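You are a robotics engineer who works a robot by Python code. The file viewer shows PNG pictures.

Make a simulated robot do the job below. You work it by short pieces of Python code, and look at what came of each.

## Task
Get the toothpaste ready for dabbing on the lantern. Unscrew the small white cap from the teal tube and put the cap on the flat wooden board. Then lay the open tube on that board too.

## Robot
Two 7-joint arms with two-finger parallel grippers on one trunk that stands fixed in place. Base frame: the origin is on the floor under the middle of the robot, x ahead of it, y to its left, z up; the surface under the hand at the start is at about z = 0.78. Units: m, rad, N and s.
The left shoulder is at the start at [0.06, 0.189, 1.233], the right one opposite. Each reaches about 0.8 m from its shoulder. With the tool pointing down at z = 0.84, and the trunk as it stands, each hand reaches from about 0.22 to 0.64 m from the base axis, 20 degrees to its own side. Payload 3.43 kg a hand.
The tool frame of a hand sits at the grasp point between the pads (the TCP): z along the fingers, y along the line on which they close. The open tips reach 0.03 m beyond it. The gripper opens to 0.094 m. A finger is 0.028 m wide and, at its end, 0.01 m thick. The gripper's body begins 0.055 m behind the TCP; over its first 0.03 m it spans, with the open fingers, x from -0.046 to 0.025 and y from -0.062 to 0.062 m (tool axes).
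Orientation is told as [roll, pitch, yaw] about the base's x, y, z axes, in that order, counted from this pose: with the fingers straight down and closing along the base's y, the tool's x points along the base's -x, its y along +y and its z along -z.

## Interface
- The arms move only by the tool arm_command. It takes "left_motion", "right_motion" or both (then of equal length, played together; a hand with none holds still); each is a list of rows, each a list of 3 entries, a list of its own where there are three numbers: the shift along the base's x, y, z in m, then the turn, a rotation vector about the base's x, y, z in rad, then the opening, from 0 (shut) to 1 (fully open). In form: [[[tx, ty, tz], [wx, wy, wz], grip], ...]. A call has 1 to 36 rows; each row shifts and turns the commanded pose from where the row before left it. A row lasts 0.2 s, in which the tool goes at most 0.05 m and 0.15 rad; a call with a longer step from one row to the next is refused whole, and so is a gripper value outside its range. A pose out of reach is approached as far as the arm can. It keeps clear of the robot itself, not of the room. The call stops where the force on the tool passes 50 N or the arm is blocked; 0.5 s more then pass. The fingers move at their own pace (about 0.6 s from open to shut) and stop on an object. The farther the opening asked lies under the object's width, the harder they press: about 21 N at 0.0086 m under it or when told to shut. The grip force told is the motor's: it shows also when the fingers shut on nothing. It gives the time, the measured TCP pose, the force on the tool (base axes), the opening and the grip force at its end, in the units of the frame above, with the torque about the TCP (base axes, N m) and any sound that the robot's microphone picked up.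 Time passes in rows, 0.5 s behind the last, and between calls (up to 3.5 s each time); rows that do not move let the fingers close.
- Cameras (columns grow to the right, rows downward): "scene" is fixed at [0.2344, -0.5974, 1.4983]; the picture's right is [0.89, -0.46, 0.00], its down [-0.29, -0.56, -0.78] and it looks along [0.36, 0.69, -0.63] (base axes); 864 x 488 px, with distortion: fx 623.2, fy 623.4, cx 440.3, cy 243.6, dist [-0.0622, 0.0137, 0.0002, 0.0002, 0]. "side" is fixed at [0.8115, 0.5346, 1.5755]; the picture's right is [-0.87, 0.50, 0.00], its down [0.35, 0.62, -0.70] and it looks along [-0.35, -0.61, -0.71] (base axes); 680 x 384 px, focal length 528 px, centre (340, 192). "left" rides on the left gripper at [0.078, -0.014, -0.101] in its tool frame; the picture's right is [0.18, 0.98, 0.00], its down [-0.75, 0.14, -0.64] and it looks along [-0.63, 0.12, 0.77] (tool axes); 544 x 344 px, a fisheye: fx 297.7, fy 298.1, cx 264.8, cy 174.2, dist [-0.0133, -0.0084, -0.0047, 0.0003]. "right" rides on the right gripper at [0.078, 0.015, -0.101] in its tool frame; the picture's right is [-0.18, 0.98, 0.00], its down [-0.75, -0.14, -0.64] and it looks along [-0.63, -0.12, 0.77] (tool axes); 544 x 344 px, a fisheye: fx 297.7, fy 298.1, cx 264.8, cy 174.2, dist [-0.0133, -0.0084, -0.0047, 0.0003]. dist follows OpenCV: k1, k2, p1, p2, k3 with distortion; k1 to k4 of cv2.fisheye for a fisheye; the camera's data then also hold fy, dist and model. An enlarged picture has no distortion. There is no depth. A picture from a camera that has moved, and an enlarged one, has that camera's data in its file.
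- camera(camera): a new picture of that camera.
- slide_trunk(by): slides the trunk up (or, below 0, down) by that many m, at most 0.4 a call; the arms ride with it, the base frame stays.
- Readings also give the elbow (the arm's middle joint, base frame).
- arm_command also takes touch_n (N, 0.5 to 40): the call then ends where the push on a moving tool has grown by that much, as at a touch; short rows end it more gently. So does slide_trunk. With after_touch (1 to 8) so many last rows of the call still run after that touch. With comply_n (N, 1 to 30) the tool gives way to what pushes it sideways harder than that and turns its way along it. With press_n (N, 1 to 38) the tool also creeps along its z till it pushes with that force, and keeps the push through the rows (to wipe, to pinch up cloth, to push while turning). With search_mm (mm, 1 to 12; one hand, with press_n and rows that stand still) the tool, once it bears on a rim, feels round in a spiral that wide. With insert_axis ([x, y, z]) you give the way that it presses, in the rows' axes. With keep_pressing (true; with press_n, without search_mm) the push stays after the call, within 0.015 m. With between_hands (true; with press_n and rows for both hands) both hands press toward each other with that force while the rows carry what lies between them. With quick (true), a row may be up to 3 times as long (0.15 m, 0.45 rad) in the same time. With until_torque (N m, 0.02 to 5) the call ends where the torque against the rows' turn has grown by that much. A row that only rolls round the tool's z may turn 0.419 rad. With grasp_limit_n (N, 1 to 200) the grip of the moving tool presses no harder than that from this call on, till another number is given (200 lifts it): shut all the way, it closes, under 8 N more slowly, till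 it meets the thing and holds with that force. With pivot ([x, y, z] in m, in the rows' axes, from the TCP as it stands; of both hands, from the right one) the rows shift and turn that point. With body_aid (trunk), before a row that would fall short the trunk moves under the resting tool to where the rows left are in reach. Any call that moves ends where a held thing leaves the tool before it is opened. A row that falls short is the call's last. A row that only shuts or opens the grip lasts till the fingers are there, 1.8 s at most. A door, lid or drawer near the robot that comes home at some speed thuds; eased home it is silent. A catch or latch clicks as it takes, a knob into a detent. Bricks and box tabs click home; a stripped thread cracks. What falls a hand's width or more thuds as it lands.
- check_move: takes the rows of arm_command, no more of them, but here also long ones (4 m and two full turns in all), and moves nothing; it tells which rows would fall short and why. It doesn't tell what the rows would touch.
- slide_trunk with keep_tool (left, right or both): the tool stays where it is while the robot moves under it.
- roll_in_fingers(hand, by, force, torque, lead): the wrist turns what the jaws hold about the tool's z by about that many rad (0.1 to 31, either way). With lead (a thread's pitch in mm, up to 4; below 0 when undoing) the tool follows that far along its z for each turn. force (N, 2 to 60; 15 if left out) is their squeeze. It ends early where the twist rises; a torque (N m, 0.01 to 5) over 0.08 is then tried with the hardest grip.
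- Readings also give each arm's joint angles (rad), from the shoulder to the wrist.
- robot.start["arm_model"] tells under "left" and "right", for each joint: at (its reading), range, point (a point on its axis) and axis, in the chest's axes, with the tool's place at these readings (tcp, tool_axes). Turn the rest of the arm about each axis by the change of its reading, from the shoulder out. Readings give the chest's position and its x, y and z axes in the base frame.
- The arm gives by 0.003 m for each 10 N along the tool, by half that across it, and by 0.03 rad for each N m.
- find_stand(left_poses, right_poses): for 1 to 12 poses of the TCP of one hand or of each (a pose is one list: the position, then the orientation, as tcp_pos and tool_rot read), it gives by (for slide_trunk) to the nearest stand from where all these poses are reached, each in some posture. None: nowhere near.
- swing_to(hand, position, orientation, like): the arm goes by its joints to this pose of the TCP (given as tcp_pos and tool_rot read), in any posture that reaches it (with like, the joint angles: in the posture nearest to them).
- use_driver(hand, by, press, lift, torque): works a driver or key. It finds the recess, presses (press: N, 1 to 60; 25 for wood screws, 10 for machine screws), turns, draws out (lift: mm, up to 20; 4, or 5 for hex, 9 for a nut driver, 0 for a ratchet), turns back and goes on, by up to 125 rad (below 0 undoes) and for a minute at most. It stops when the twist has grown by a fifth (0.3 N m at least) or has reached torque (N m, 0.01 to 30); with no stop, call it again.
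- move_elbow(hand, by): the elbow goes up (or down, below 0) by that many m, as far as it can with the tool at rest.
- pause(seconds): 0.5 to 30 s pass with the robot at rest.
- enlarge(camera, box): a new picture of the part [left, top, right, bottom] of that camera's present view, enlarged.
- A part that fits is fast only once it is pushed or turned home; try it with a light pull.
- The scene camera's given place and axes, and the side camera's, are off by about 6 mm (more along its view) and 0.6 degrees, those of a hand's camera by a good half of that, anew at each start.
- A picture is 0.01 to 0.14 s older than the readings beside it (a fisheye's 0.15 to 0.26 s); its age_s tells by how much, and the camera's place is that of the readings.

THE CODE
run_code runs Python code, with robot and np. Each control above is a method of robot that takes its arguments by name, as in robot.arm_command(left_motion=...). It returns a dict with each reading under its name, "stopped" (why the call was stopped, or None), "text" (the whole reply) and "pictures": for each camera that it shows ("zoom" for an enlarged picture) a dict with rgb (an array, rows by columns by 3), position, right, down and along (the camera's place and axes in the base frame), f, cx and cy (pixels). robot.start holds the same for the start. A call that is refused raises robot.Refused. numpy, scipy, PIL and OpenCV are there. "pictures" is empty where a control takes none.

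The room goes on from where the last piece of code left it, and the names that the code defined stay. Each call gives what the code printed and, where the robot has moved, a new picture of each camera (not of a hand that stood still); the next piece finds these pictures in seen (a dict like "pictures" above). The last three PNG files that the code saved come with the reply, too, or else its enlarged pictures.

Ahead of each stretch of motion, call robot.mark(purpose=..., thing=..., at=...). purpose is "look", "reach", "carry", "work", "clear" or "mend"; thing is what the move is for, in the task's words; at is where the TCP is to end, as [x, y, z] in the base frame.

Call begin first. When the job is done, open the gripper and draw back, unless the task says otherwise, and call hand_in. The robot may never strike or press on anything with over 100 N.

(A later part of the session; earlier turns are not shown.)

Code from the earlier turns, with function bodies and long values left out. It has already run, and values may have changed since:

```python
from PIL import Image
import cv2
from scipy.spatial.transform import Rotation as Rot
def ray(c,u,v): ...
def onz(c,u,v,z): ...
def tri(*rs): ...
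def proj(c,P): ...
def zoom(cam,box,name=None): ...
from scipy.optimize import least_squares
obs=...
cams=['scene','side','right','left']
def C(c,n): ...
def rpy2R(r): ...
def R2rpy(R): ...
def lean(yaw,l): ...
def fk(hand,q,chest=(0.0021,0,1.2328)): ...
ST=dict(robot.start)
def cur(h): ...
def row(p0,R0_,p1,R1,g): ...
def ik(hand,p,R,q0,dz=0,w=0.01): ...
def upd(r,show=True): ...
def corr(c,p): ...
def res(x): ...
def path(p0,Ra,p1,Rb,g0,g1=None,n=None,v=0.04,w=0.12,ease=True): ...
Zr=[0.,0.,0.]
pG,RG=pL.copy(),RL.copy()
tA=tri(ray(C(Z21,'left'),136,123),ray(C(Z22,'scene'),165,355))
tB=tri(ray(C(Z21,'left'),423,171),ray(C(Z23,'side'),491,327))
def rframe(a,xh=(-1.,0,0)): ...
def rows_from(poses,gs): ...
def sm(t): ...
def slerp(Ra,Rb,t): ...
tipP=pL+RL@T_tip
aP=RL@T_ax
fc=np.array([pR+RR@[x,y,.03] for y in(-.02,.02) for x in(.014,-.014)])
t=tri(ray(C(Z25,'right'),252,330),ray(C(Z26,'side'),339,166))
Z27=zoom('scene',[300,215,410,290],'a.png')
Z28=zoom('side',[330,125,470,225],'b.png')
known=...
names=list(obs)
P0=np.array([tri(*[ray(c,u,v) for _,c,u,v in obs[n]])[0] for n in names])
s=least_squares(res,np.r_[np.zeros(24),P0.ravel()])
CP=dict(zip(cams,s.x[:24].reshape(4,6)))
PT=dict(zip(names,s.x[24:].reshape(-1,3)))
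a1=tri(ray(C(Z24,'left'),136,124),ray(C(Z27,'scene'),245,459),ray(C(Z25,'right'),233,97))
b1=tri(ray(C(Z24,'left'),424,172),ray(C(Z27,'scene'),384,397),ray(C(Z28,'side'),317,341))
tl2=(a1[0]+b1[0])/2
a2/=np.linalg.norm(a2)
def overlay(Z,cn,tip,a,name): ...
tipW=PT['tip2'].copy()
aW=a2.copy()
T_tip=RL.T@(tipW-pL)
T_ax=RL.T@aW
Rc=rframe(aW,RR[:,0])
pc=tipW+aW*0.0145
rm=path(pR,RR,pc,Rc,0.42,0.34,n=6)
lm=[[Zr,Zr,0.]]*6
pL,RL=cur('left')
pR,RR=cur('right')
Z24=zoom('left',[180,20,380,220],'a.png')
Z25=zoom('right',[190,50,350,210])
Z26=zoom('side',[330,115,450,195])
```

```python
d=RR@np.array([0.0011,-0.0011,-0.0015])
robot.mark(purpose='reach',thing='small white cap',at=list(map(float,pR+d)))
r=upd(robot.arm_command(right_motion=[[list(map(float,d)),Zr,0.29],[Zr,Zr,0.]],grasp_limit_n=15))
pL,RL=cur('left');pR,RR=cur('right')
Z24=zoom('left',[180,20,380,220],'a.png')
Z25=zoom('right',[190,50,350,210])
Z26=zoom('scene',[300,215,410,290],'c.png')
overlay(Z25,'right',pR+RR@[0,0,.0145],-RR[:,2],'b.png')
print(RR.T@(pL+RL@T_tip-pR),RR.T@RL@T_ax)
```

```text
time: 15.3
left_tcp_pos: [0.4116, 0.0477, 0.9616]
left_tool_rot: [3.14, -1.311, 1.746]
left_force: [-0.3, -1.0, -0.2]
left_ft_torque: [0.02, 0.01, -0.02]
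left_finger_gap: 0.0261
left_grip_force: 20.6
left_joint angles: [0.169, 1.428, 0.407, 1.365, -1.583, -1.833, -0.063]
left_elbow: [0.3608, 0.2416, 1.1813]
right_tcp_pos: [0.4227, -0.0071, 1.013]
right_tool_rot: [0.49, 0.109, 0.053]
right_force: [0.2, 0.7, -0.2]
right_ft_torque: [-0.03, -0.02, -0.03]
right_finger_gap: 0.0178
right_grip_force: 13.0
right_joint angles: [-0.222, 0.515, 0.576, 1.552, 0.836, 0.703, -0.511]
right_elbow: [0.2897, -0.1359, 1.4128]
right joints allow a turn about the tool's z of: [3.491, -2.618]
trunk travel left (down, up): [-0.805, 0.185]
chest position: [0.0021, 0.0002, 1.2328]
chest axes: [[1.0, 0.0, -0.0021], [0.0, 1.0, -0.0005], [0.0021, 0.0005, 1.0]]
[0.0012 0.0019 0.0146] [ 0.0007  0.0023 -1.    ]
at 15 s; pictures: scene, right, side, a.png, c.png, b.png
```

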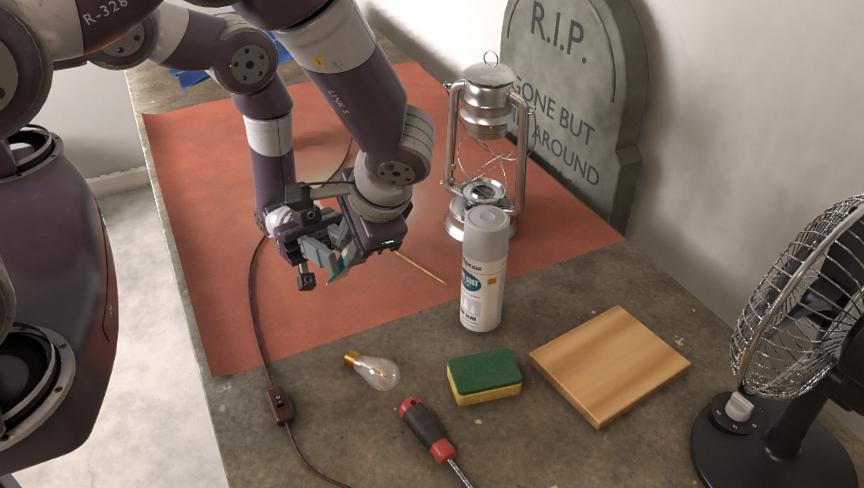

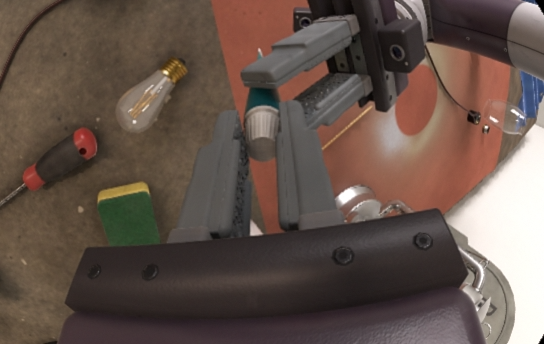

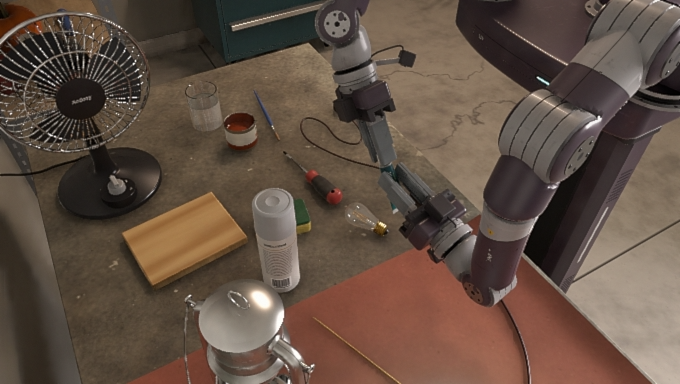

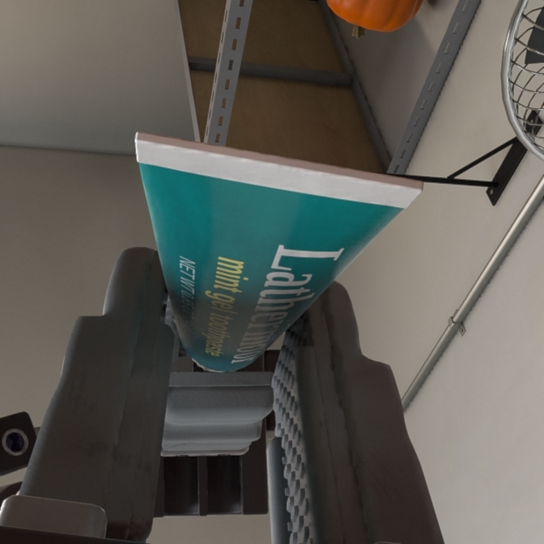

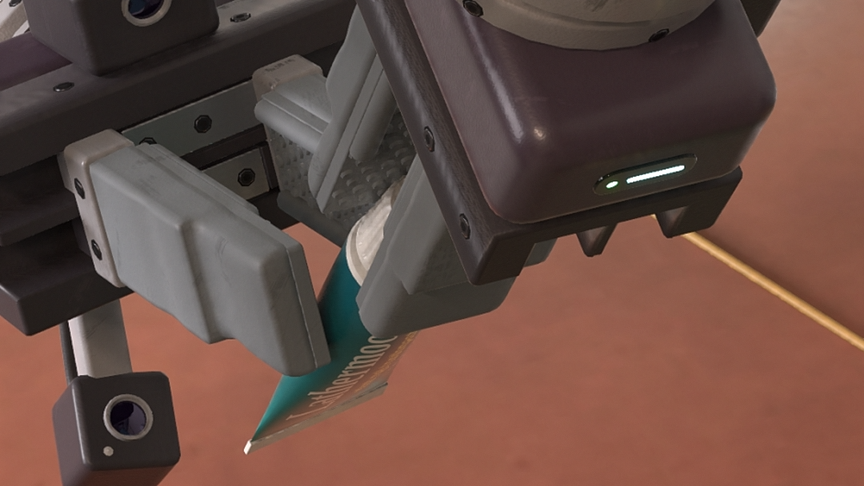

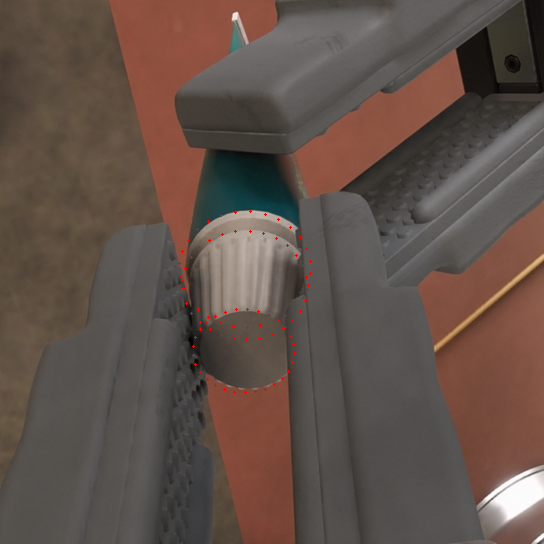

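```python
z=RR[:,2]
rm=[[list(map(float,-z*0.002*a/6.283)),list(map(float,-z*a)),0.] for a in (.06,.1,.12,.14,.16,.16,.1)]
robot.mark(purpose='work',thing='small white cap',at=list(map(float,pR)))
r=upd(robot.arm_command(right_motion=rm,grasp_limit_n=20,until_torque=0.3))
def look3():
    global pL,RL,pR,RR,Z24,Z25,Z26
    pL,RL=cur('left');pR,RR=cur('right')
    Z24=zoom('left',[180,20,380,220],'a.png')
    Z25=zoom('right',[190,50,350,210])
    overlay(Z25,'right',pR+RR@[0,0,.0145],-RR[:,2],'b.png')
    Z26=zoom('side',[330,115,450,195],'c.png')
    print(RR.T@(pL+RL@T_tip-pR),RR.T@RL@T_ax)
look3()
```

```text
time: 17.7
left_tcp_pos: [0.4122, 0.0488, 0.9607]
left_tool_rot: [3.134, -1.304, 1.756]
left_force: [-0.1, 1.3, 0.4]
left_ft_torque: [0.0, -0.03, 0.17]
left_finger_gap: 0.0239
left_grip_force: 19.9
left_joint angles: [0.171, 1.428, 0.408, 1.365, -1.583, -1.834, -0.065]
left_elbow: [0.3608, 0.2416, 1.1813]
right_tcp_pos: [0.4214, -0.0055, 1.0128]
right_tool_rot: [0.417, -0.278, 0.809]
right_force: [-0.4, -1.0, 0.2]
right_ft_torque: [-0.11, 0.06, -0.15]
right_finger_gap: 0.0177
right_grip_force: 21.6
right_joint angles: [-0.223, 0.447, 0.7, 1.466, 0.812, 0.717, -1.318]
right_elbow: [0.2814, -0.1399, 1.4102]
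right joints allow a turn about the tool's z of: [4.363, -1.745]
trunk travel left (down, up): [-0.805, 0.185]
chest position: [0.002, 0.0001, 1.2328]
chest axes: [[1.0, 0.0, -0.0021], [0.0, 1.0, -0.0004], [0.0021, 0.0004, 1.0]]
[-0.0017  0.0005  0.0146] [-0.0036  0.0037 -1.    ]
at 18 s; pictures: scene, right, side, a.png, b.png, c.png
```

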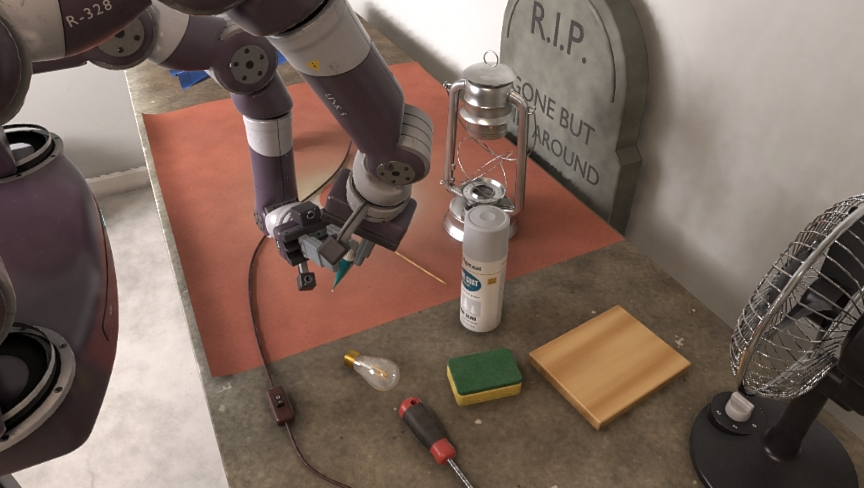

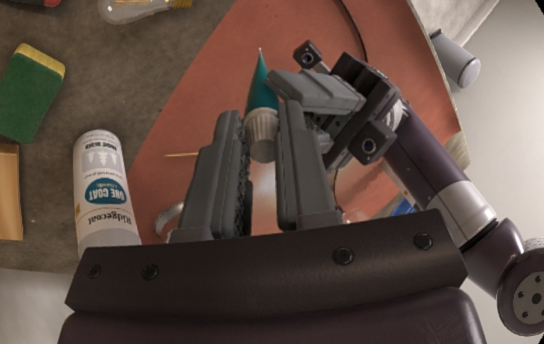

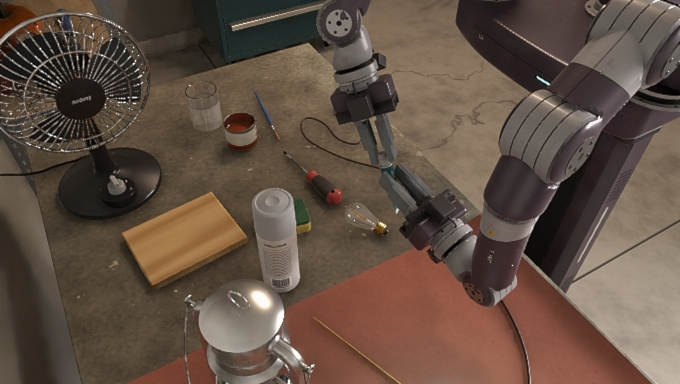

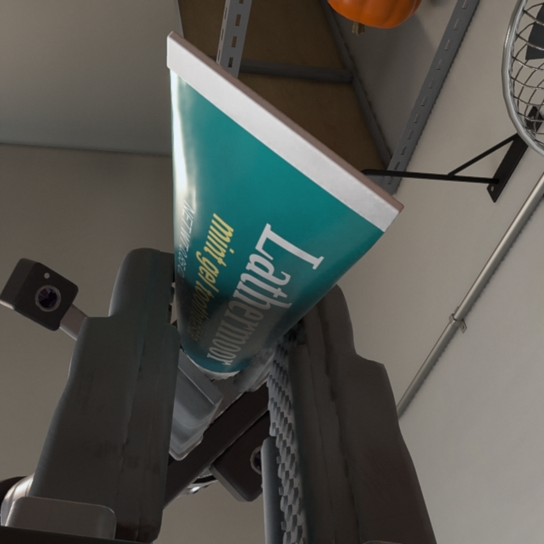

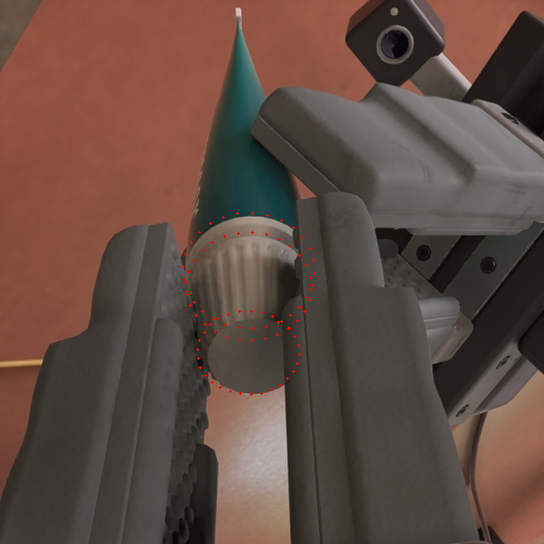

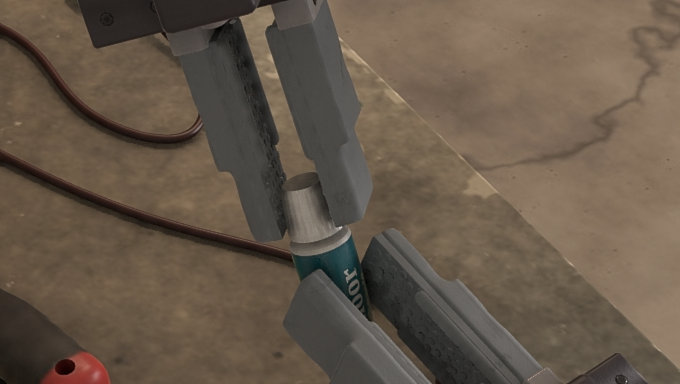

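```python
Z27=zoom('scene',[300,225,400,305],'a.png')
Z29=zoom('right',[230,95,300,170],'b.png')
def tubefit(Z,uvA,uvB,tipw=None,extra=()):
    # fit tube pose (left tool frame): tail centre, axis, roll
    c=C(Z,'left')
    def mk(x):
        R=Rot.from_rotvec(x[3:]).as_matrix()@B0
        return x[:3],R
    def f(x):
        t,R=mk(x);r=[]
        for uv,sg in((uvA,-1),(uvB,1)):
            o,d=ray(c,*uv);r+=list(np.cross(pL+RL@(t+sg*0.0173*R[:,1])-o,d)/.0003)
        for cn,Zx,uv,sg in extra:
            o,d=ray(C(Zx,cn),*uv);r+=list(np.cross(pL+RL@(t+sg*0.0173*R[:,1])-o,d)/.001)
        if tipw is not None: r+=list((pL+RL@(t+0.1096*R[:,0])-tipw)/.001)
        else: r+=list((t+0.06*R[:,0]-(T_tip-0.0496*T_ax))/.002)
        return np.array(r)
    s=least_squares(f,np.r_[T_tip-.1096*T_ax,0,0,0]);t,R=mk(s.x)
    print('cost',round(s.cost,2),'tail',t,'axis',R[:,0],'rot(roll,pitch,yaw) deg',np.degrees(B0.T@s.x[3:]),'grip pt',t+.06*R[:,0])
    return t,R
w=np.array([0,1.,0]);w-=T_ax*(w@T_ax);w/=np.linalg.norm(w);B0=np.c_[T_ax,w,np.cross(T_ax,w)]
tubefit(Z24,(136,124),(424,172),pL+RL@T_tip)
tp=tri(ray(C(Z25,'right'),253,356),ray(C(Z26,'side'),301,182));print(tp,RR.T@(tp[0]-pR))
t,R=tubefit(Z24,(169,33),(403,207),tp[0]);print(RR.T@RL@R[:,0])
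print(np.degrees(Rot.from_matrix(Rc.T@RR).as_rotvec()))
```

```text
cost 0.56 tail [ 0.0532 -0.0037 -0.0187] axis [-0.7292  0.0335  0.6835] rot(roll,pitch,yaw) deg [-0.5802 -0.2307 -0.2954] grip pt [ 0.0094 -0.0017  0.0223]
(array([0.42  , 0.0028, 0.9997]), [np.float64(5.79256070655733e-05), np.float64(5.7925607065433904e-05)]) [-0.0013  0.0005  0.0155]
cost 1.29 tail [ 0.0558 -0.0038 -0.0166] axis [-0.7488  0.0334  0.662 ] rot(roll,pitch,yaw) deg [29.2457 -1.9326  0.191 ] grip pt [ 0.0109 -0.0018  0.0232]
[-0.0204  0.0327 -0.9993]
[  0.0402  -0.2212 -48.139 ]
at 18 s; pictures: a.png, b.png
```

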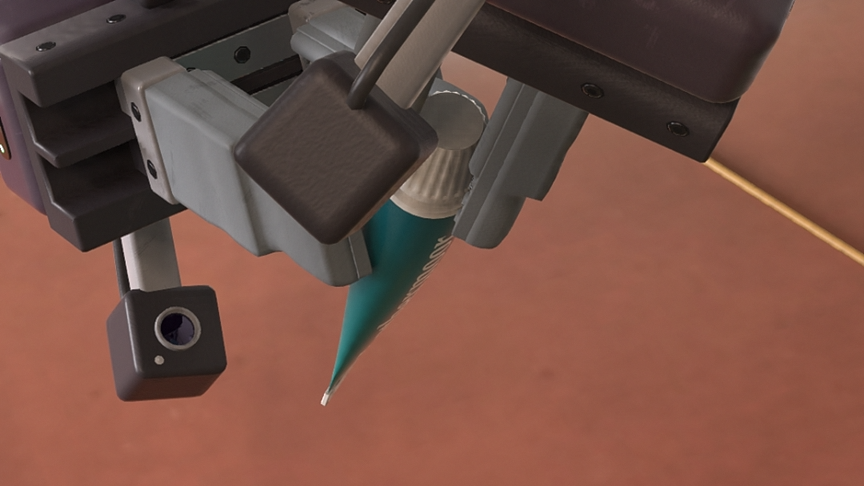

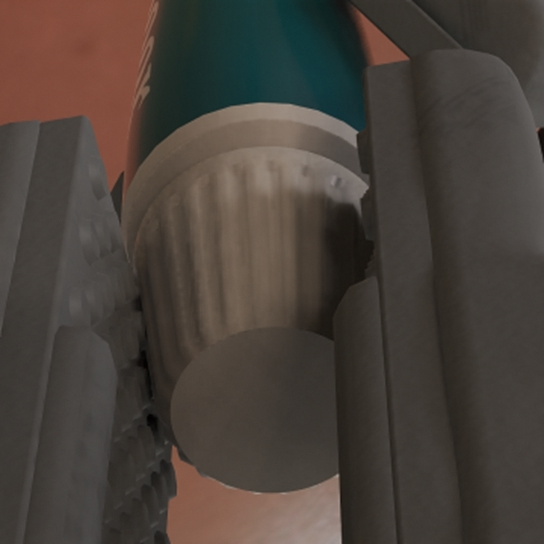

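```python
z=RR[:,2]
rm=[[list(map(float,-z*0.002*a/6.283)),list(map(float,-z*a)),0.] for a in (.08,.12,.12,.08)]
robot.mark(purpose='work',thing='small white cap',at=list(map(float,pR)))
r=upd(robot.arm_command(right_motion=rm,grasp_limit_n=200,until_torque=0.25))
look3()
print('tq',np.array(ST['left_ft_torque'])@aW,np.array(ST['right_ft_torque'])@aW)
```

```text
time: 19.2
left_tcp_pos: [0.4117, 0.0485, 0.9602]
left_tool_rot: [3.134, -1.304, 1.749]
left_force: [-0.9, 0.6, 0.9]
left_ft_torque: [-0.05, -0.05, -0.01]
left_finger_gap: 0.0239
left_grip_force: 20.1
left_joint angles: [0.171, 1.431, 0.407, 1.361, -1.587, -1.836, -0.063]
left_elbow: [0.3545, 0.2417, 1.1785]
right_tcp_pos: [0.4216, -0.0061, 1.0136]
right_tool_rot: [0.279, -0.416, 1.213]
right_force: [0.8, 0.7, 0.3]
right_ft_torque: [-0.05, -0.05, -0.03]
right_finger_gap: 0.0174
right_grip_force: 20.9
right_joint angles: [-0.223, 0.417, 0.757, 1.421, 0.791, 0.733, -1.696]
right_elbow: [0.2795, -0.1375, 1.4075]
right joints allow a turn about the tool's z of: [4.712, -1.396]
trunk travel left (down, up): [-0.805, 0.185]
chest position: [0.002, 0.0001, 1.2328]
chest axes: [[1.0, 0.0, -0.0021], [0.0, 1.0, -0.0004], [0.0021, 0.0004, 1.0]]
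[-0.0011  0.0004  0.016 ] [-0.0016  0.0064 -1.    ]
tq 0.008035405900249358 -0.009549054021336552
at 19 s; pictures: scene, right, side, a.png, b.png, c.png
```

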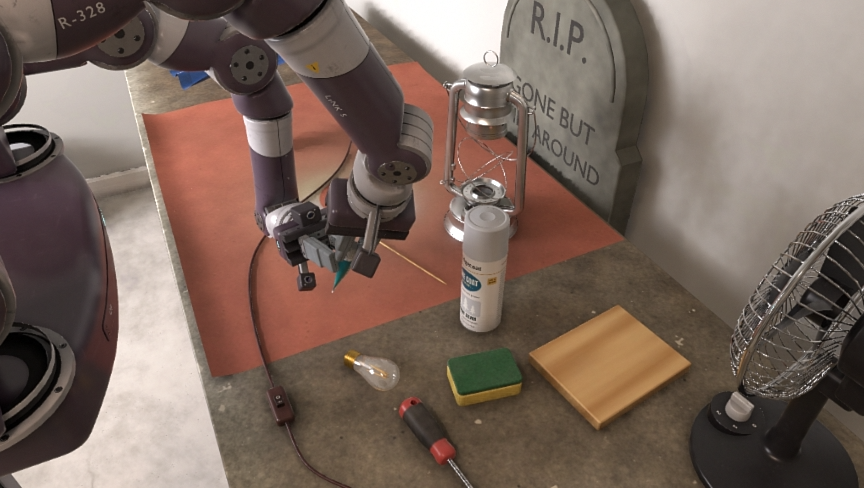

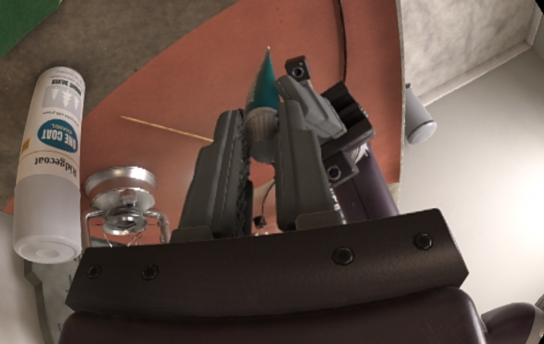

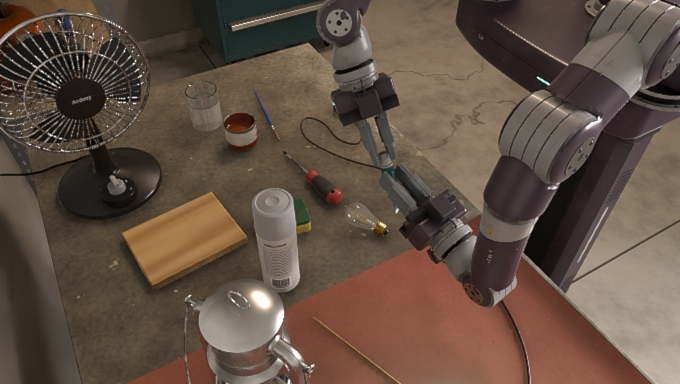

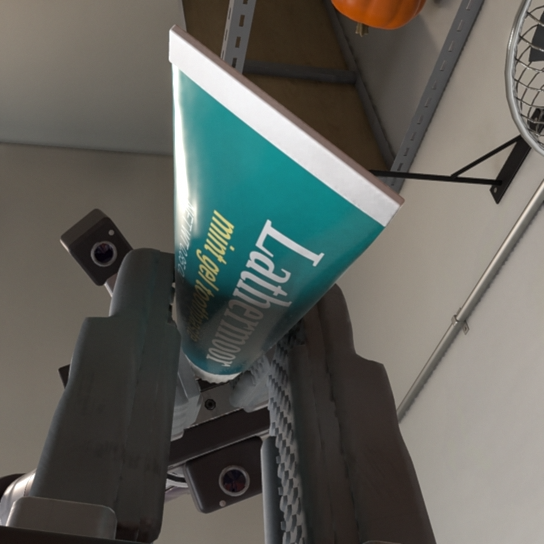

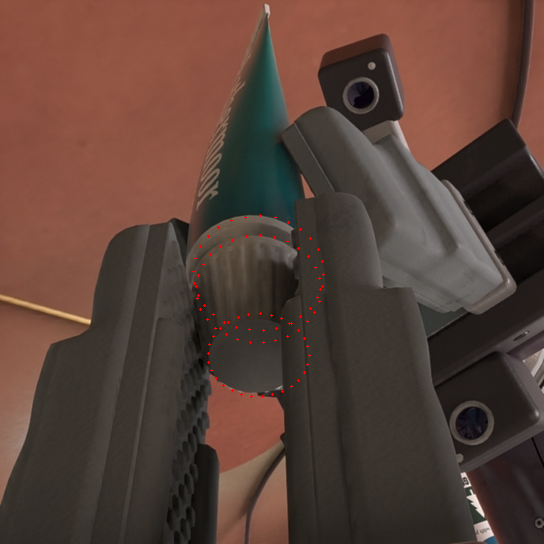

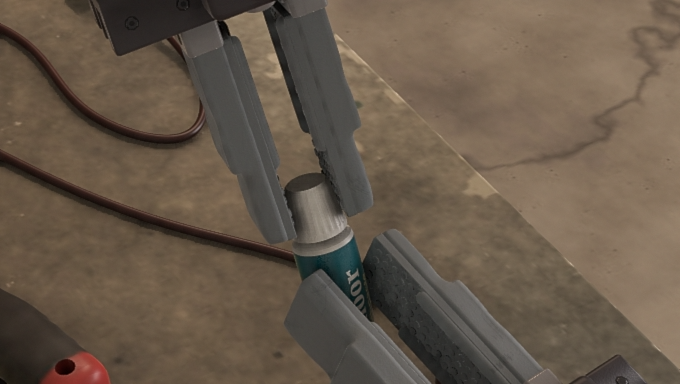

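```python
robot.mark(purpose='work',thing='small white cap',at=list(map(float,pR+aW*0.002)))
r=upd(robot.arm_command(left_motion=[[Zr,Zr,0.]],grasp_limit_n=11),False);print(ST['left_finger_gap'],ST['left_grip_force'])
r=upd(robot.roll_in_fingers(hand='right',by=-4.5,force=10,lead=-2))
look3()
```

```text
0.024 10.9
time: 40.7
left_tcp_pos: [0.4128, 0.0479, 0.9613]
left_tool_rot: [-3.141, -1.312, 1.747]
left_force: [-0.2, -0.5, -0.1]
left_mean force: [0.6, -0.66, 0.55]
left_ft_torque: [0.02, 0.03, 0.0]
left_finger_gap: 0.0207
left_grip_force: 11.6
left_joint angles: [0.169, 1.422, 0.412, 1.368, -1.581, -1.831, -0.065]
left_elbow: [0.3582, 0.2391, 1.1808]
right_tcp_pos: [0.4245, -0.008, 1.0161]
right_tool_rot: [0.369, 0.347, -0.464]
right_force: [-0.3, 0.6, 0.3]
right_mean force: [-0.59, 0.48, -0.84]
right_ft_torque: [-0.05, -0.04, -0.01]
right_finger_gap: 0.0286
right_grip_force: 0.2
right_joint angles: [-0.218, 0.511, 0.559, 1.564, 0.831, 0.709, 0.049]
right_elbow: [0.2887, -0.1394, 1.4175]
trunk travel left (down, up): [-0.805, 0.185]
chest position: [0.002, 0.0001, 1.2328]
chest axes: [[1.0, 0.0, -0.002], [0.0, 1.0, -0.0004], [0.002, 0.0004, 1.0]]
fingers rolled: -4.503
strokes: 4
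[0.0017 0.0004 0.0182] [ 0.0008  0.0011 -1.    ]
at 41 s; pictures: scene, right, left, side, a.png, b.png, c.png
```

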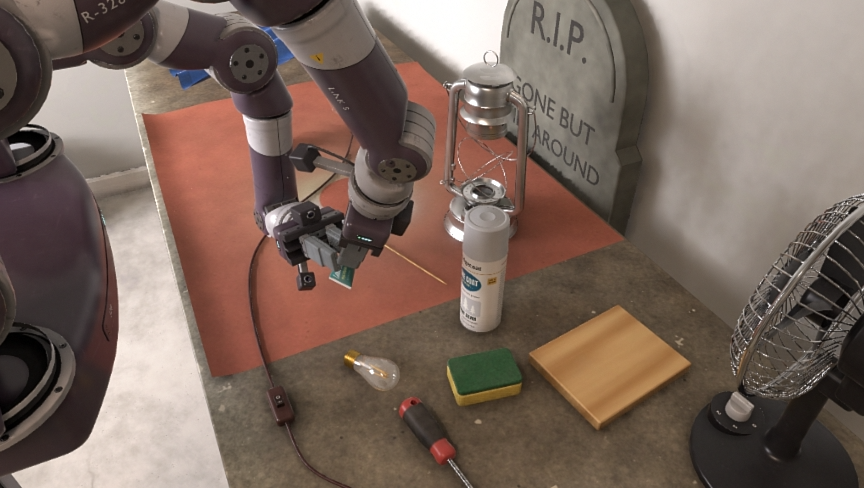

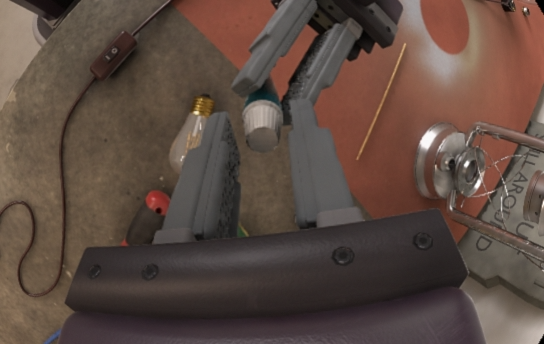

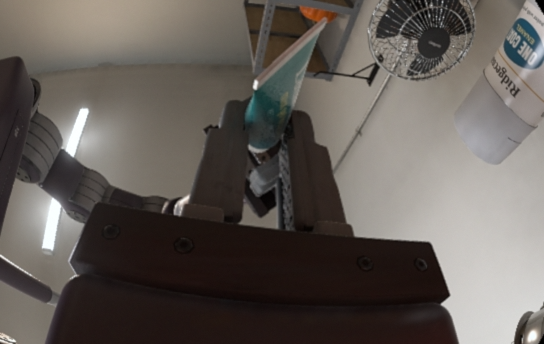

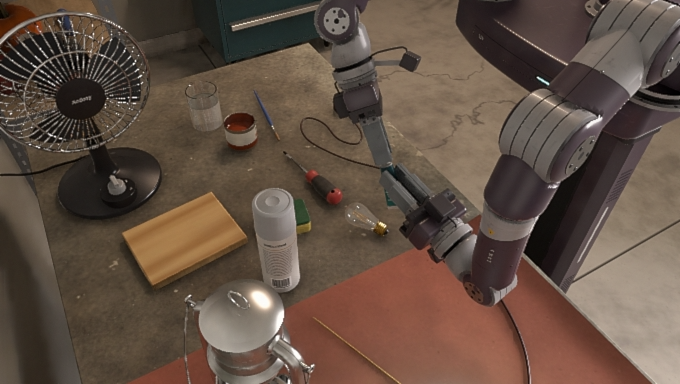

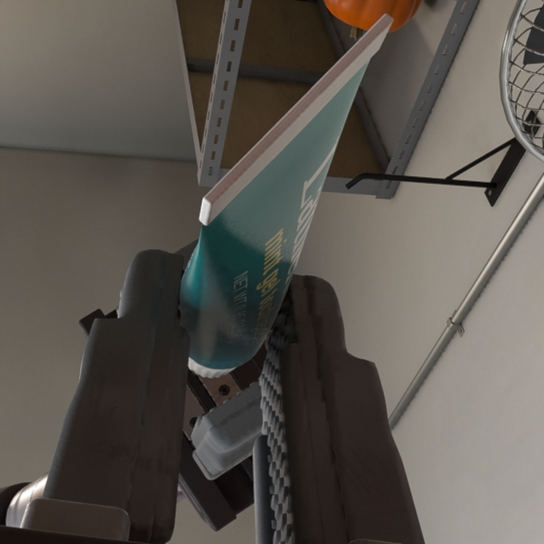

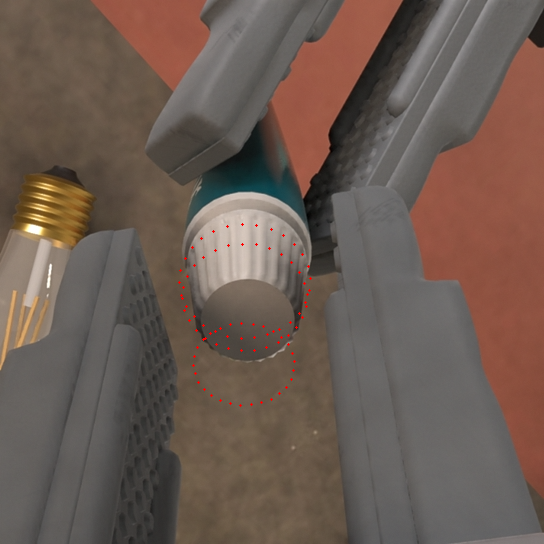

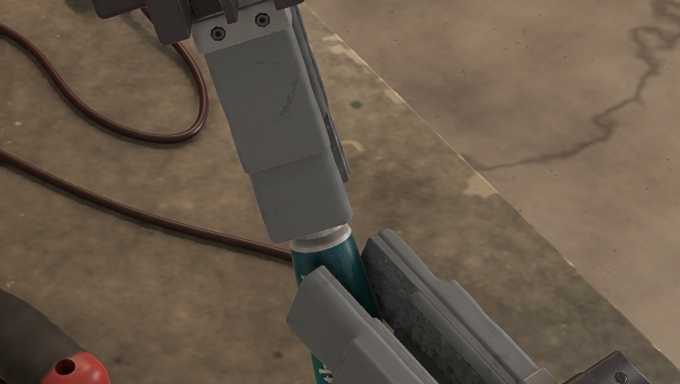

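```python
Z29=zoom('right',[228,88,298,158],'a.png')
Z30=zoom('side',[355,150,435,212],'b.png')
Z31=zoom('scene',[305,230,395,295],'c.png')
t,R=tubefit(Z24,(204,200),(387,14))
print(RR.T@RL@R[:,0],RR.T@(pL+RL@(t+.1096*R[:,0])-pR))
```

```text
cost 0.08 tail [ 0.0578 -0.0029 -0.0155] axis [-0.7874  0.0201  0.6162] rot(roll,pitch,yaw) deg [-56.6233  -4.366   -3.6064] grip pt [ 0.0106 -0.0017  0.0215]
[ 0.0757  0.0591 -0.9954] [0.005  0.0032 0.0191]
at 41 s; pictures: a.png, b.png, c.png
```

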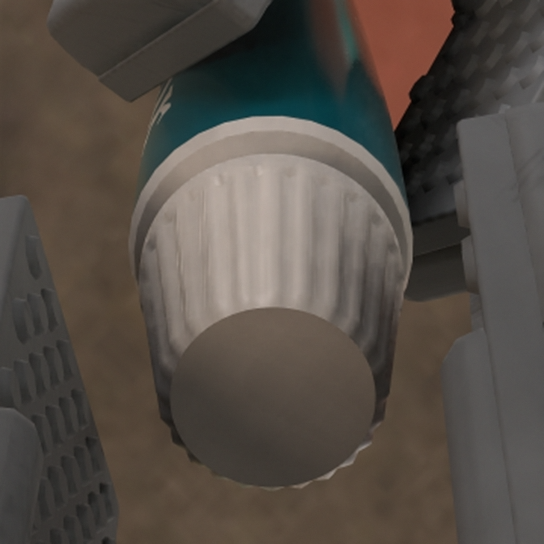

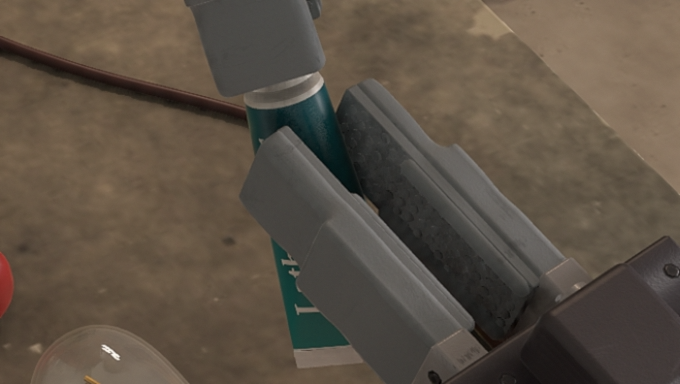

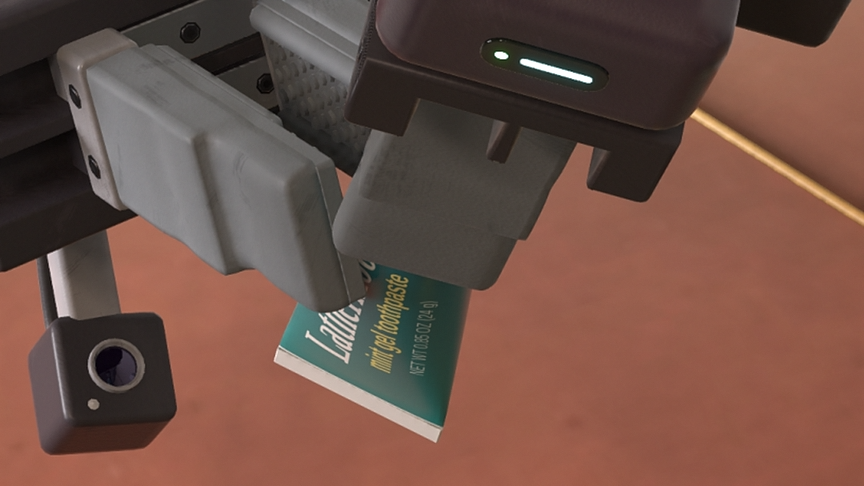

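```python
def circ_res(Z,cn,cen,a,rad,uvs):
    c=C(Z,cn);r=[]
    for u,v in uvs:
        o,d=ray(c,u,v);P=o+d*((cen-o)@a)/(d@a);r.append(np.linalg.norm(P-cen)-rad)
    return r
def fullfit(tails,top,base,sh,x0roll=0):
    def mk(x): return pL+RL@x[:3],RL@B0@Rot.from_rotvec([0,x[4],x[5]]).as_matrix()@Rot.from_rotvec([x[3],0,0]).as_matrix()
    def f(x):
        t,R=mk(x);a=R[:,0];r=[]
        for cn,Zx,uv,sg in tails:
            o,d=ray(C(Zx,cn),*uv);r+=list(np.cross(t+sg*0.0173*R[:,1]-o,d)/(.0005 if cn=='left' else .001))
        for cn,Zx,uvs in top: r+=list(np.array(circ_res(Zx,cn,t+a*(.1096+x[6]),a,.0074,uvs))/(.0001 if cn=='right' else .001))
        for cn,Zx,uvs in base: r+=list(np.array(circ_res(Zx,cn,t+a*(.0911+x[6]),a,.0102,uvs))/(.0001 if cn=='right' else .001))
        for cn,Zx,uvs in sh: r+=list(np.array(circ_res(Zx,cn,t+a*.0861,a,.011,uvs))/(.0001 if cn=='right' else .001))
        return np.array(r)
    s=least_squares(f,np.r_[T_tip-.1096*T_ax,np.radians(x0roll),0,0,0],x_scale=[.001]*3+[.02]*3+[.001]);t,R=mk(s.x)
    tip=t+R[:,0]*(.1096+s.x[6])
    print('cost',round(s.cost,1),'tail(L)',s.x[:3],'rpy',np.degrees(s.x[3:6]),'rise mm',s.x[6]*1000,'grip pt',RL.T@(t+.06*R[:,0]-pL))
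    print('tip in R',RR.T@(tip-pR),'axis in R',RR.T@R[:,0])
    return t,R,tip
tW,RW,tipN=fullfit([('left',Z24,(204,200),1),('left',Z24,(387,14),-1),('scene',Z31,(274,361),1),('scene',Z31,(437,443),-1),('side',Z30,(297,368),-1)],
 [('right',Z29,[(272,307),(171,395),(375,400),(272,487),(200,333),(345,335),(200,460),(345,462)])],
 [('right',Z29,[(268,153),(200,172),(335,170),(160,212),(380,212)])],
 [('right',Z29,[(265,116),(200,132),(335,130),(155,172),(385,175)]),('side',Z30,[(245,103),(262,109),(290,104),(312,95),(325,80)])],120)
overlay(Z29,'right',tipN,RW[:,0],'a.png');overlay(Z30,'side',tipN,RW[:,0],'b.png')
```

```text
cost 93.8 tail(L) [ 0.058  -0.0032 -0.0177] rpy [123.4654  -3.2432  -0.9867] rise mm -0.48919513276962506 grip pt [ 0.0121 -0.0019  0.0209]
tip in R [0.0034 0.0012 0.0209] axis in R [ 0.0509  0.0325 -0.9982]
at 41 s; pictures: a.png, b.png
```

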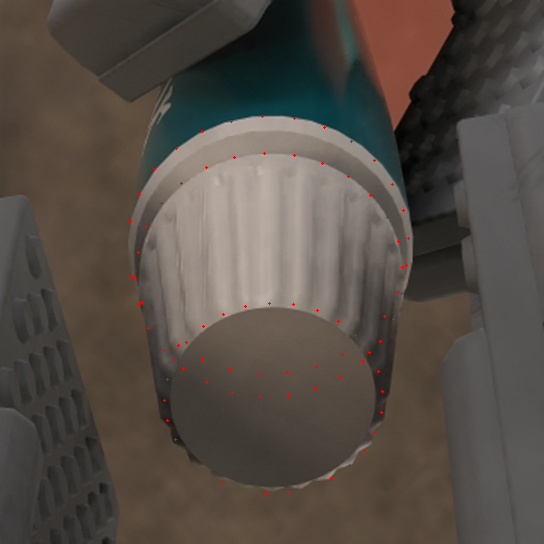

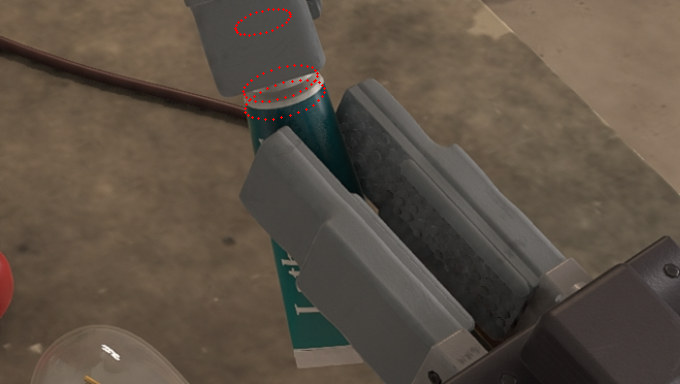

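```python
Zref=known[-2][1];pref=np.array([0.4251,-0.0248,1.0534]);Rref=rpy2R([0.486,0.123,0.063])
camT=Rref.T@(Zref['position']-pref);print(camT,RR.T@(Z29['position']-pR))
print(Rref.T@Zref['along'],RR.T@Z29['along'])
def fixR(Z):
    Z=dict(Z);Z['position']=pR+RR@camT
    for k in('right','down','along'):Z[k]=RR@Rref.T@Zref[k]
    return Z
Z29f=fixR(Z29)
tW,RW,tipN=fullfit([('left',Z24,(204,200),1),('left',Z24,(387,14),-1),('scene',Z31,(274,361),1),('scene',Z31,(437,443),-1),('side',Z30,(297,368),-1)],
 [('right',Z29f,[(272,307),(171,395),(375,400),(272,487),(200,333),(345,335),(200,460),(345,462)])],
 [('right',Z29f,[(268,153),(200,172),(335,170),(160,212),(380,212)])],
 [('right',Z29f,[(265,116),(200,132),(335,130),(155,172),(385,175)]),('side',Z30,[(245,103),(262,109),(290,104),(312,95),(325,80)])],120)
# independent: shoulder centre by triangulation
sc=tW+RW[:,0]*.0861
uv=proj(C(Z29f,'right'),sc)[0]
s2=tri(ray(C(Z29f,'right'),*uv),ray(C(Z30,'side'),285,90));print(s2,RR.T@(s2[0]-pR),RR.T@(sc-pR))
print(proj(C(Z30,'side'),np.array([pR+RR@[x,.0143+.010,.03] for x in(-.014,.014)])))
```

```text
[ 0.0761  0.0132 -0.1002] [ 0.0787  0.0139 -0.0998]
[-0.6321 -0.1194  0.7656] [-0.631  -0.1148  0.7673]
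cost 84.9 tail(L) [ 0.0586 -0.003  -0.0166] rpy [123.6841  -2.1702  -0.3171] rise mm -0.9429139813076127 grip pt [ 0.0135 -0.001   0.0229]
tip in R [ 0.0001 -0.0003  0.0209] axis in R [ 0.0298  0.026  -0.9992]
(array([0.4176, 0.0118, 0.9802]), [np.float64(0.0012845063755703883), np.float64(0.0012845063755703538)]) [ 0.0019 -0.0004  0.0416] [-0.0006 -0.0008  0.0435]
[[209.7773 103.7866]
 [312.4287  73.4833]]
at 41 s; pictures: none, as the robot has not moved
```

```python
def drawfing(Z,cn,name,gap,tip=None,a=None):
    im=Z['rgb'].copy();c=C(Z,cn)
    for sg in(-1,1):
        for y in(gap/2,gap/2+.010):
            P=np.array([pR+RR@[x,sg*y,zz] for x,zz in((-.014,.008),(-.014,.03),(.014,.03),(.014,.008))])
            cv2.polylines(im,[np.round(proj(c,P)).astype(np.int32)],False,(255,255,0),1)
        g=ST['left_finger_gap']
        for y in(g/2,g/2+.010):
            P=np.array([pL+RL@[x,sg*y,zz] for x,zz in((-.014,.008),(-.014,.03),(.014,.03),(.014,.008))])
            cv2.polylines(im,[np.round(proj(c,P)).astype(np.int32)],False,(0,255,255),1)
    Image.fromarray(im).save(name)
drawfing(Z30,'side','a.png',.0286);drawfing(Z31,'scene','b.png',.0286);drawfing(fixR(Z25),'right','c.png',.0286)
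s2=tri(ray(C(Z29f,'right'),*uv),ray(C(Z30,'side'),274,96));print(s2,RR.T@(s2[0]-pR))
```

```text
(array([0.4191, 0.0113, 0.9779]), [np.float64(2.3413688280337822e-05), np.float64(2.341368828036242e-05)]) [-0.0003 -0.0008  0.0431]
at 41 s; pictures: a.png, b.png, c.png
```

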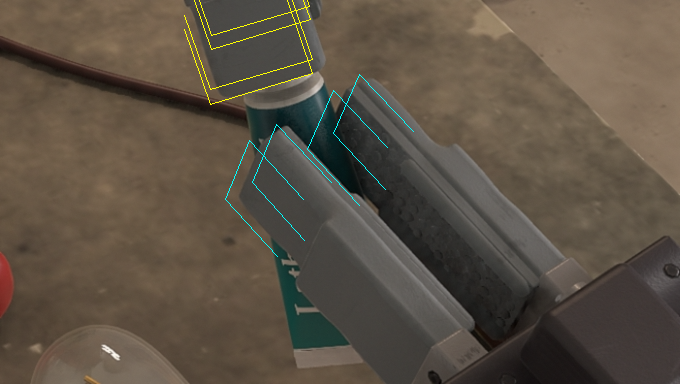

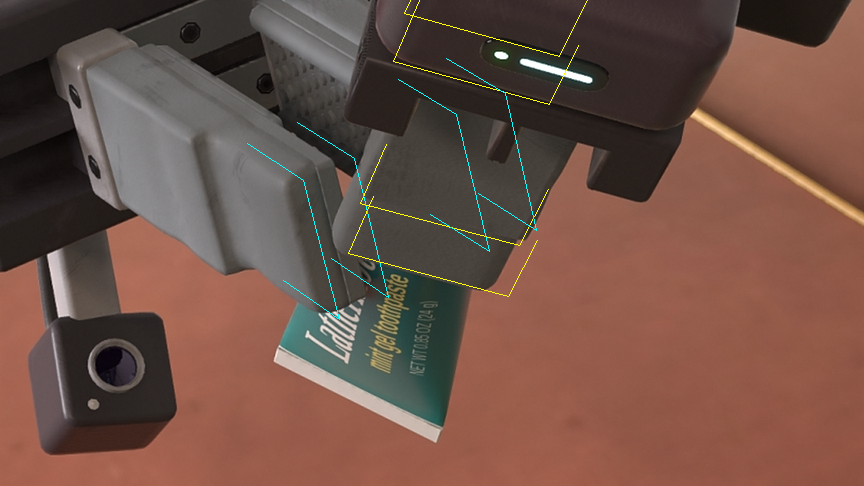

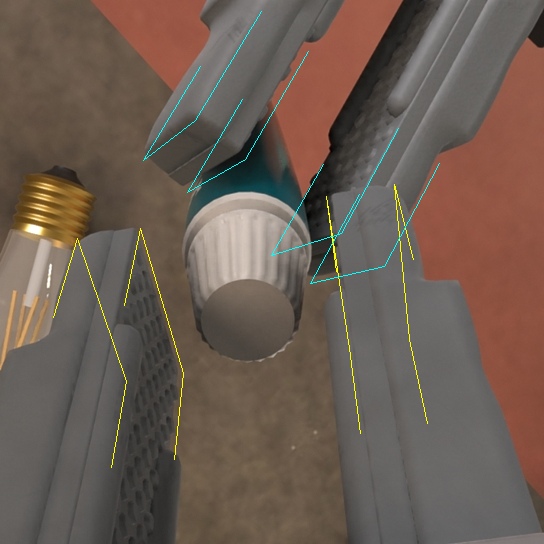

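```python
aW=RR@np.array([0.035,0.027,-1]);aW/=np.linalg.norm(aW)
tipW=pR+RR@[0.0006,-0.0001,0.0196]
Rc=rframe(aW,RR[:,0]);pc=tipW+aW*0.0122
robot.mark(purpose='work',thing='small white cap',at=list(map(float,pc)))
rm=path(pR,RR,pc,Rc,0.30,0.30,n=3)+[[Zr,Zr,0.]]
r=upd(robot.arm_command(left_motion=[[Zr,Zr,0.]]*4,right_motion=rm,grasp_limit_n=200))
def look3():
    global pL,RL,pR,RR,Z24,Z25,Z26
    pL,RL=cur('left');pR,RR=cur('right')
    Z24=zoom('left',[180,10,380,210],'a.png')
    Z25=fixR(zoom('right',[210,70,320,180]))
    overlay(Z25,'right',pR+RR@[0,0,.012],-RR[:,2],'b.png')
    Z26=zoom('side',[330,125,460,215],'c.png')
    print('tq',np.array(ST['left_ft_torque'])@aW,np.array(ST['right_ft_torque'])@aW)
look3()
```

```text
time: 42.2
left_tcp_pos: [0.4119, 0.0476, 0.962]
left_tool_rot: [-3.137, -1.31, 1.741]
left_force: [0.5, 0.8, -0.9]
left_ft_torque: [0.01, -0.01, -0.01]
left_finger_gap: 0.0201
left_grip_force: 20.2
left_joint angles: [0.169, 1.422, 0.41, 1.368, -1.58, -1.831, -0.061]
left_elbow: [0.3594, 0.2399, 1.1826]
right_tcp_pos: [0.4233, -0.0044, 1.0108]
right_tool_rot: [0.339, 0.31, -0.474]
right_force: [0.4, -0.8, -0.2]
right_ft_torque: [-0.01, 0.0, -0.02]
right_finger_gap: 0.0185
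right_grip_force: 20.9
right_joint angles: [-0.25, 0.515, 0.557, 1.571, 0.803, 0.66, 0.091]
right_elbow: [0.2889, -0.1317, 1.4173]
left joints allow a turn about the tool's z of: [3.142, -2.967]
right joints allow a turn about the tool's z of: [2.967, -3.316]
trunk travel left (down, up): [-0.805, 0.185]
chest position: [0.0021, 0.0002, 1.2328]
chest axes: [[1.0, 0.0, -0.0021], [0.0, 1.0, -0.0005], [0.0021, 0.0005, 1.0]]
tq -0.003620421990974402 -0.019014922522937537
at 42 s; pictures: scene, right, side, a.png, b.png, c.png
```

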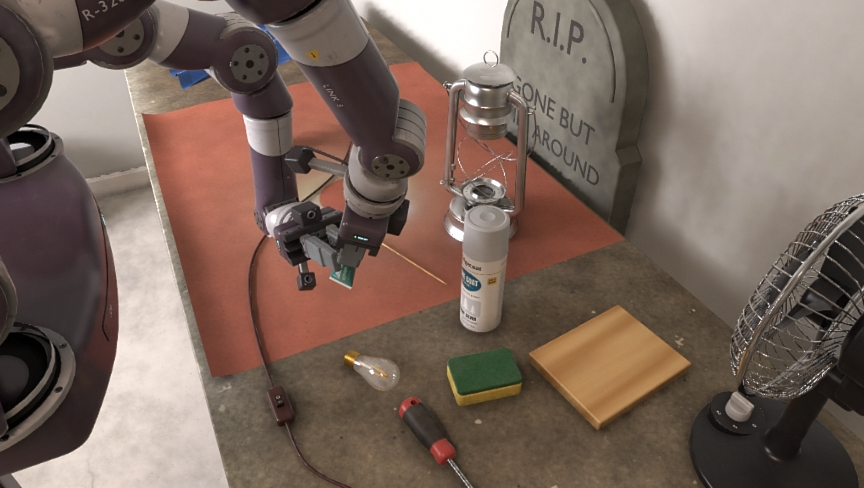

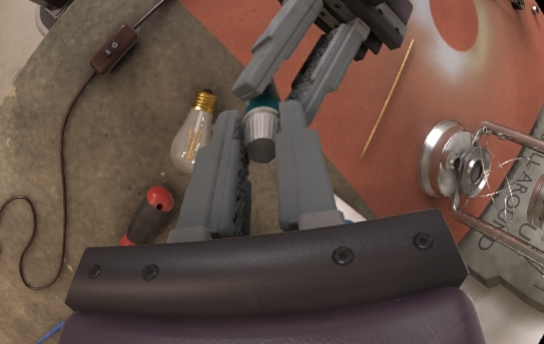

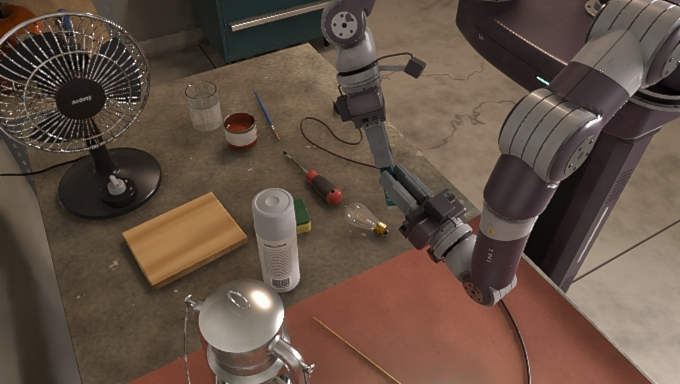

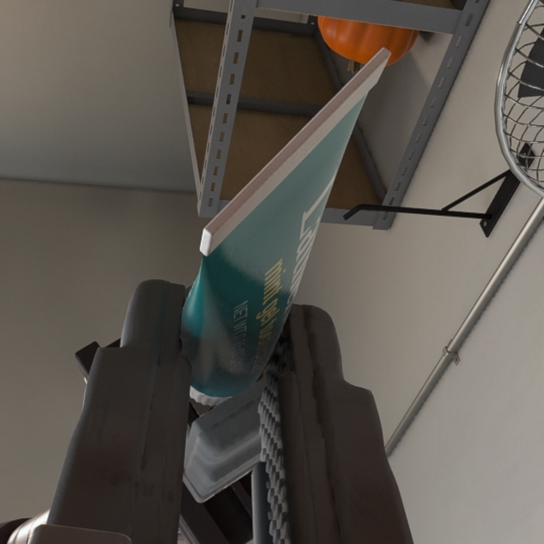

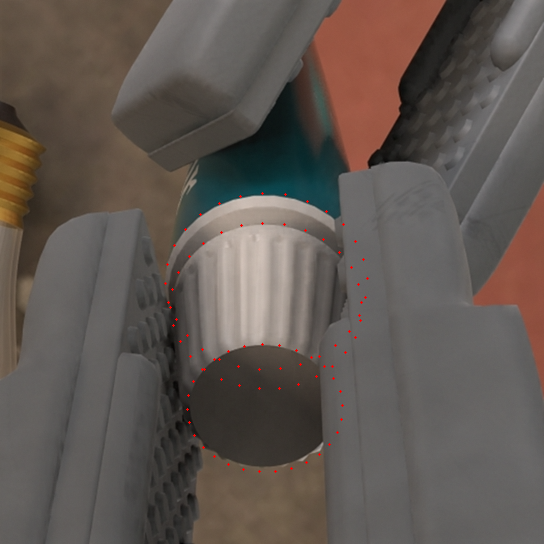

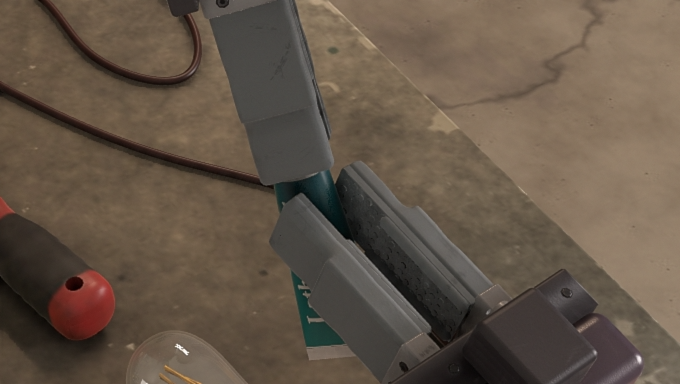

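```python
Zc0=Z25;Zl0=Z24
def twist(angs,lead=0.002,g=0.):
    z=RR[:,2];return [[list(map(float,-z*lead*a/6.283)),list(map(float,-z*a)),g] for a in angs]
robot.mark(purpose='work',thing='small white cap',at=list(map(float,pR)))
r=upd(robot.arm_command(right_motion=twist([.05,.07,.08,.1,.1,.1,.1,.05],0.001),until_torque=0.12))
look3()
```

```text
time: 43.1
left_tcp_pos: [0.4119, 0.0476, 0.9621]
left_tool_rot: [-3.132, -1.311, 1.734]
left_force: [-0.6, 0.2, -0.8]
left_ft_torque: [0.03, 0.03, -0.11]
left_finger_gap: 0.02
left_grip_force: 19.9
left_joint angles: [0.168, 1.422, 0.41, 1.367, -1.581, -1.831, -0.058]
left_elbow: [0.3594, 0.2399, 1.1826]
right_tcp_pos: [0.4228, -0.0045, 1.0109]
right_tool_rot: [0.351, 0.298, -0.443]
right_force: [0.4, -0.4, 0.0]
right_ft_torque: [0.0, -0.03, 0.08]
right_finger_gap: 0.0185
right_grip_force: 21.4
right_joint angles: [-0.25, 0.506, 0.567, 1.573, 0.81, 0.654, 0.052]
right_elbow: [0.2856, -0.1322, 1.4195]
right joints allow a turn about the tool's z of: [2.967, -3.316]
trunk travel left (down, up): [-0.805, 0.185]
chest position: [0.0021, 0.0002, 1.2328]
chest axes: [[1.0, 0.0, -0.0021], [0.0, 1.0, -0.0004], [0.0021, 0.0004, 1.0]]
stopped in row 3 (right hand): the torque grew by the amount asked; the commanded pose is now the measured one
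tq -0.10834255710730813 0.08463193144686271
at 43 s; pictures: scene, side, a.png, b.png, c.png
```

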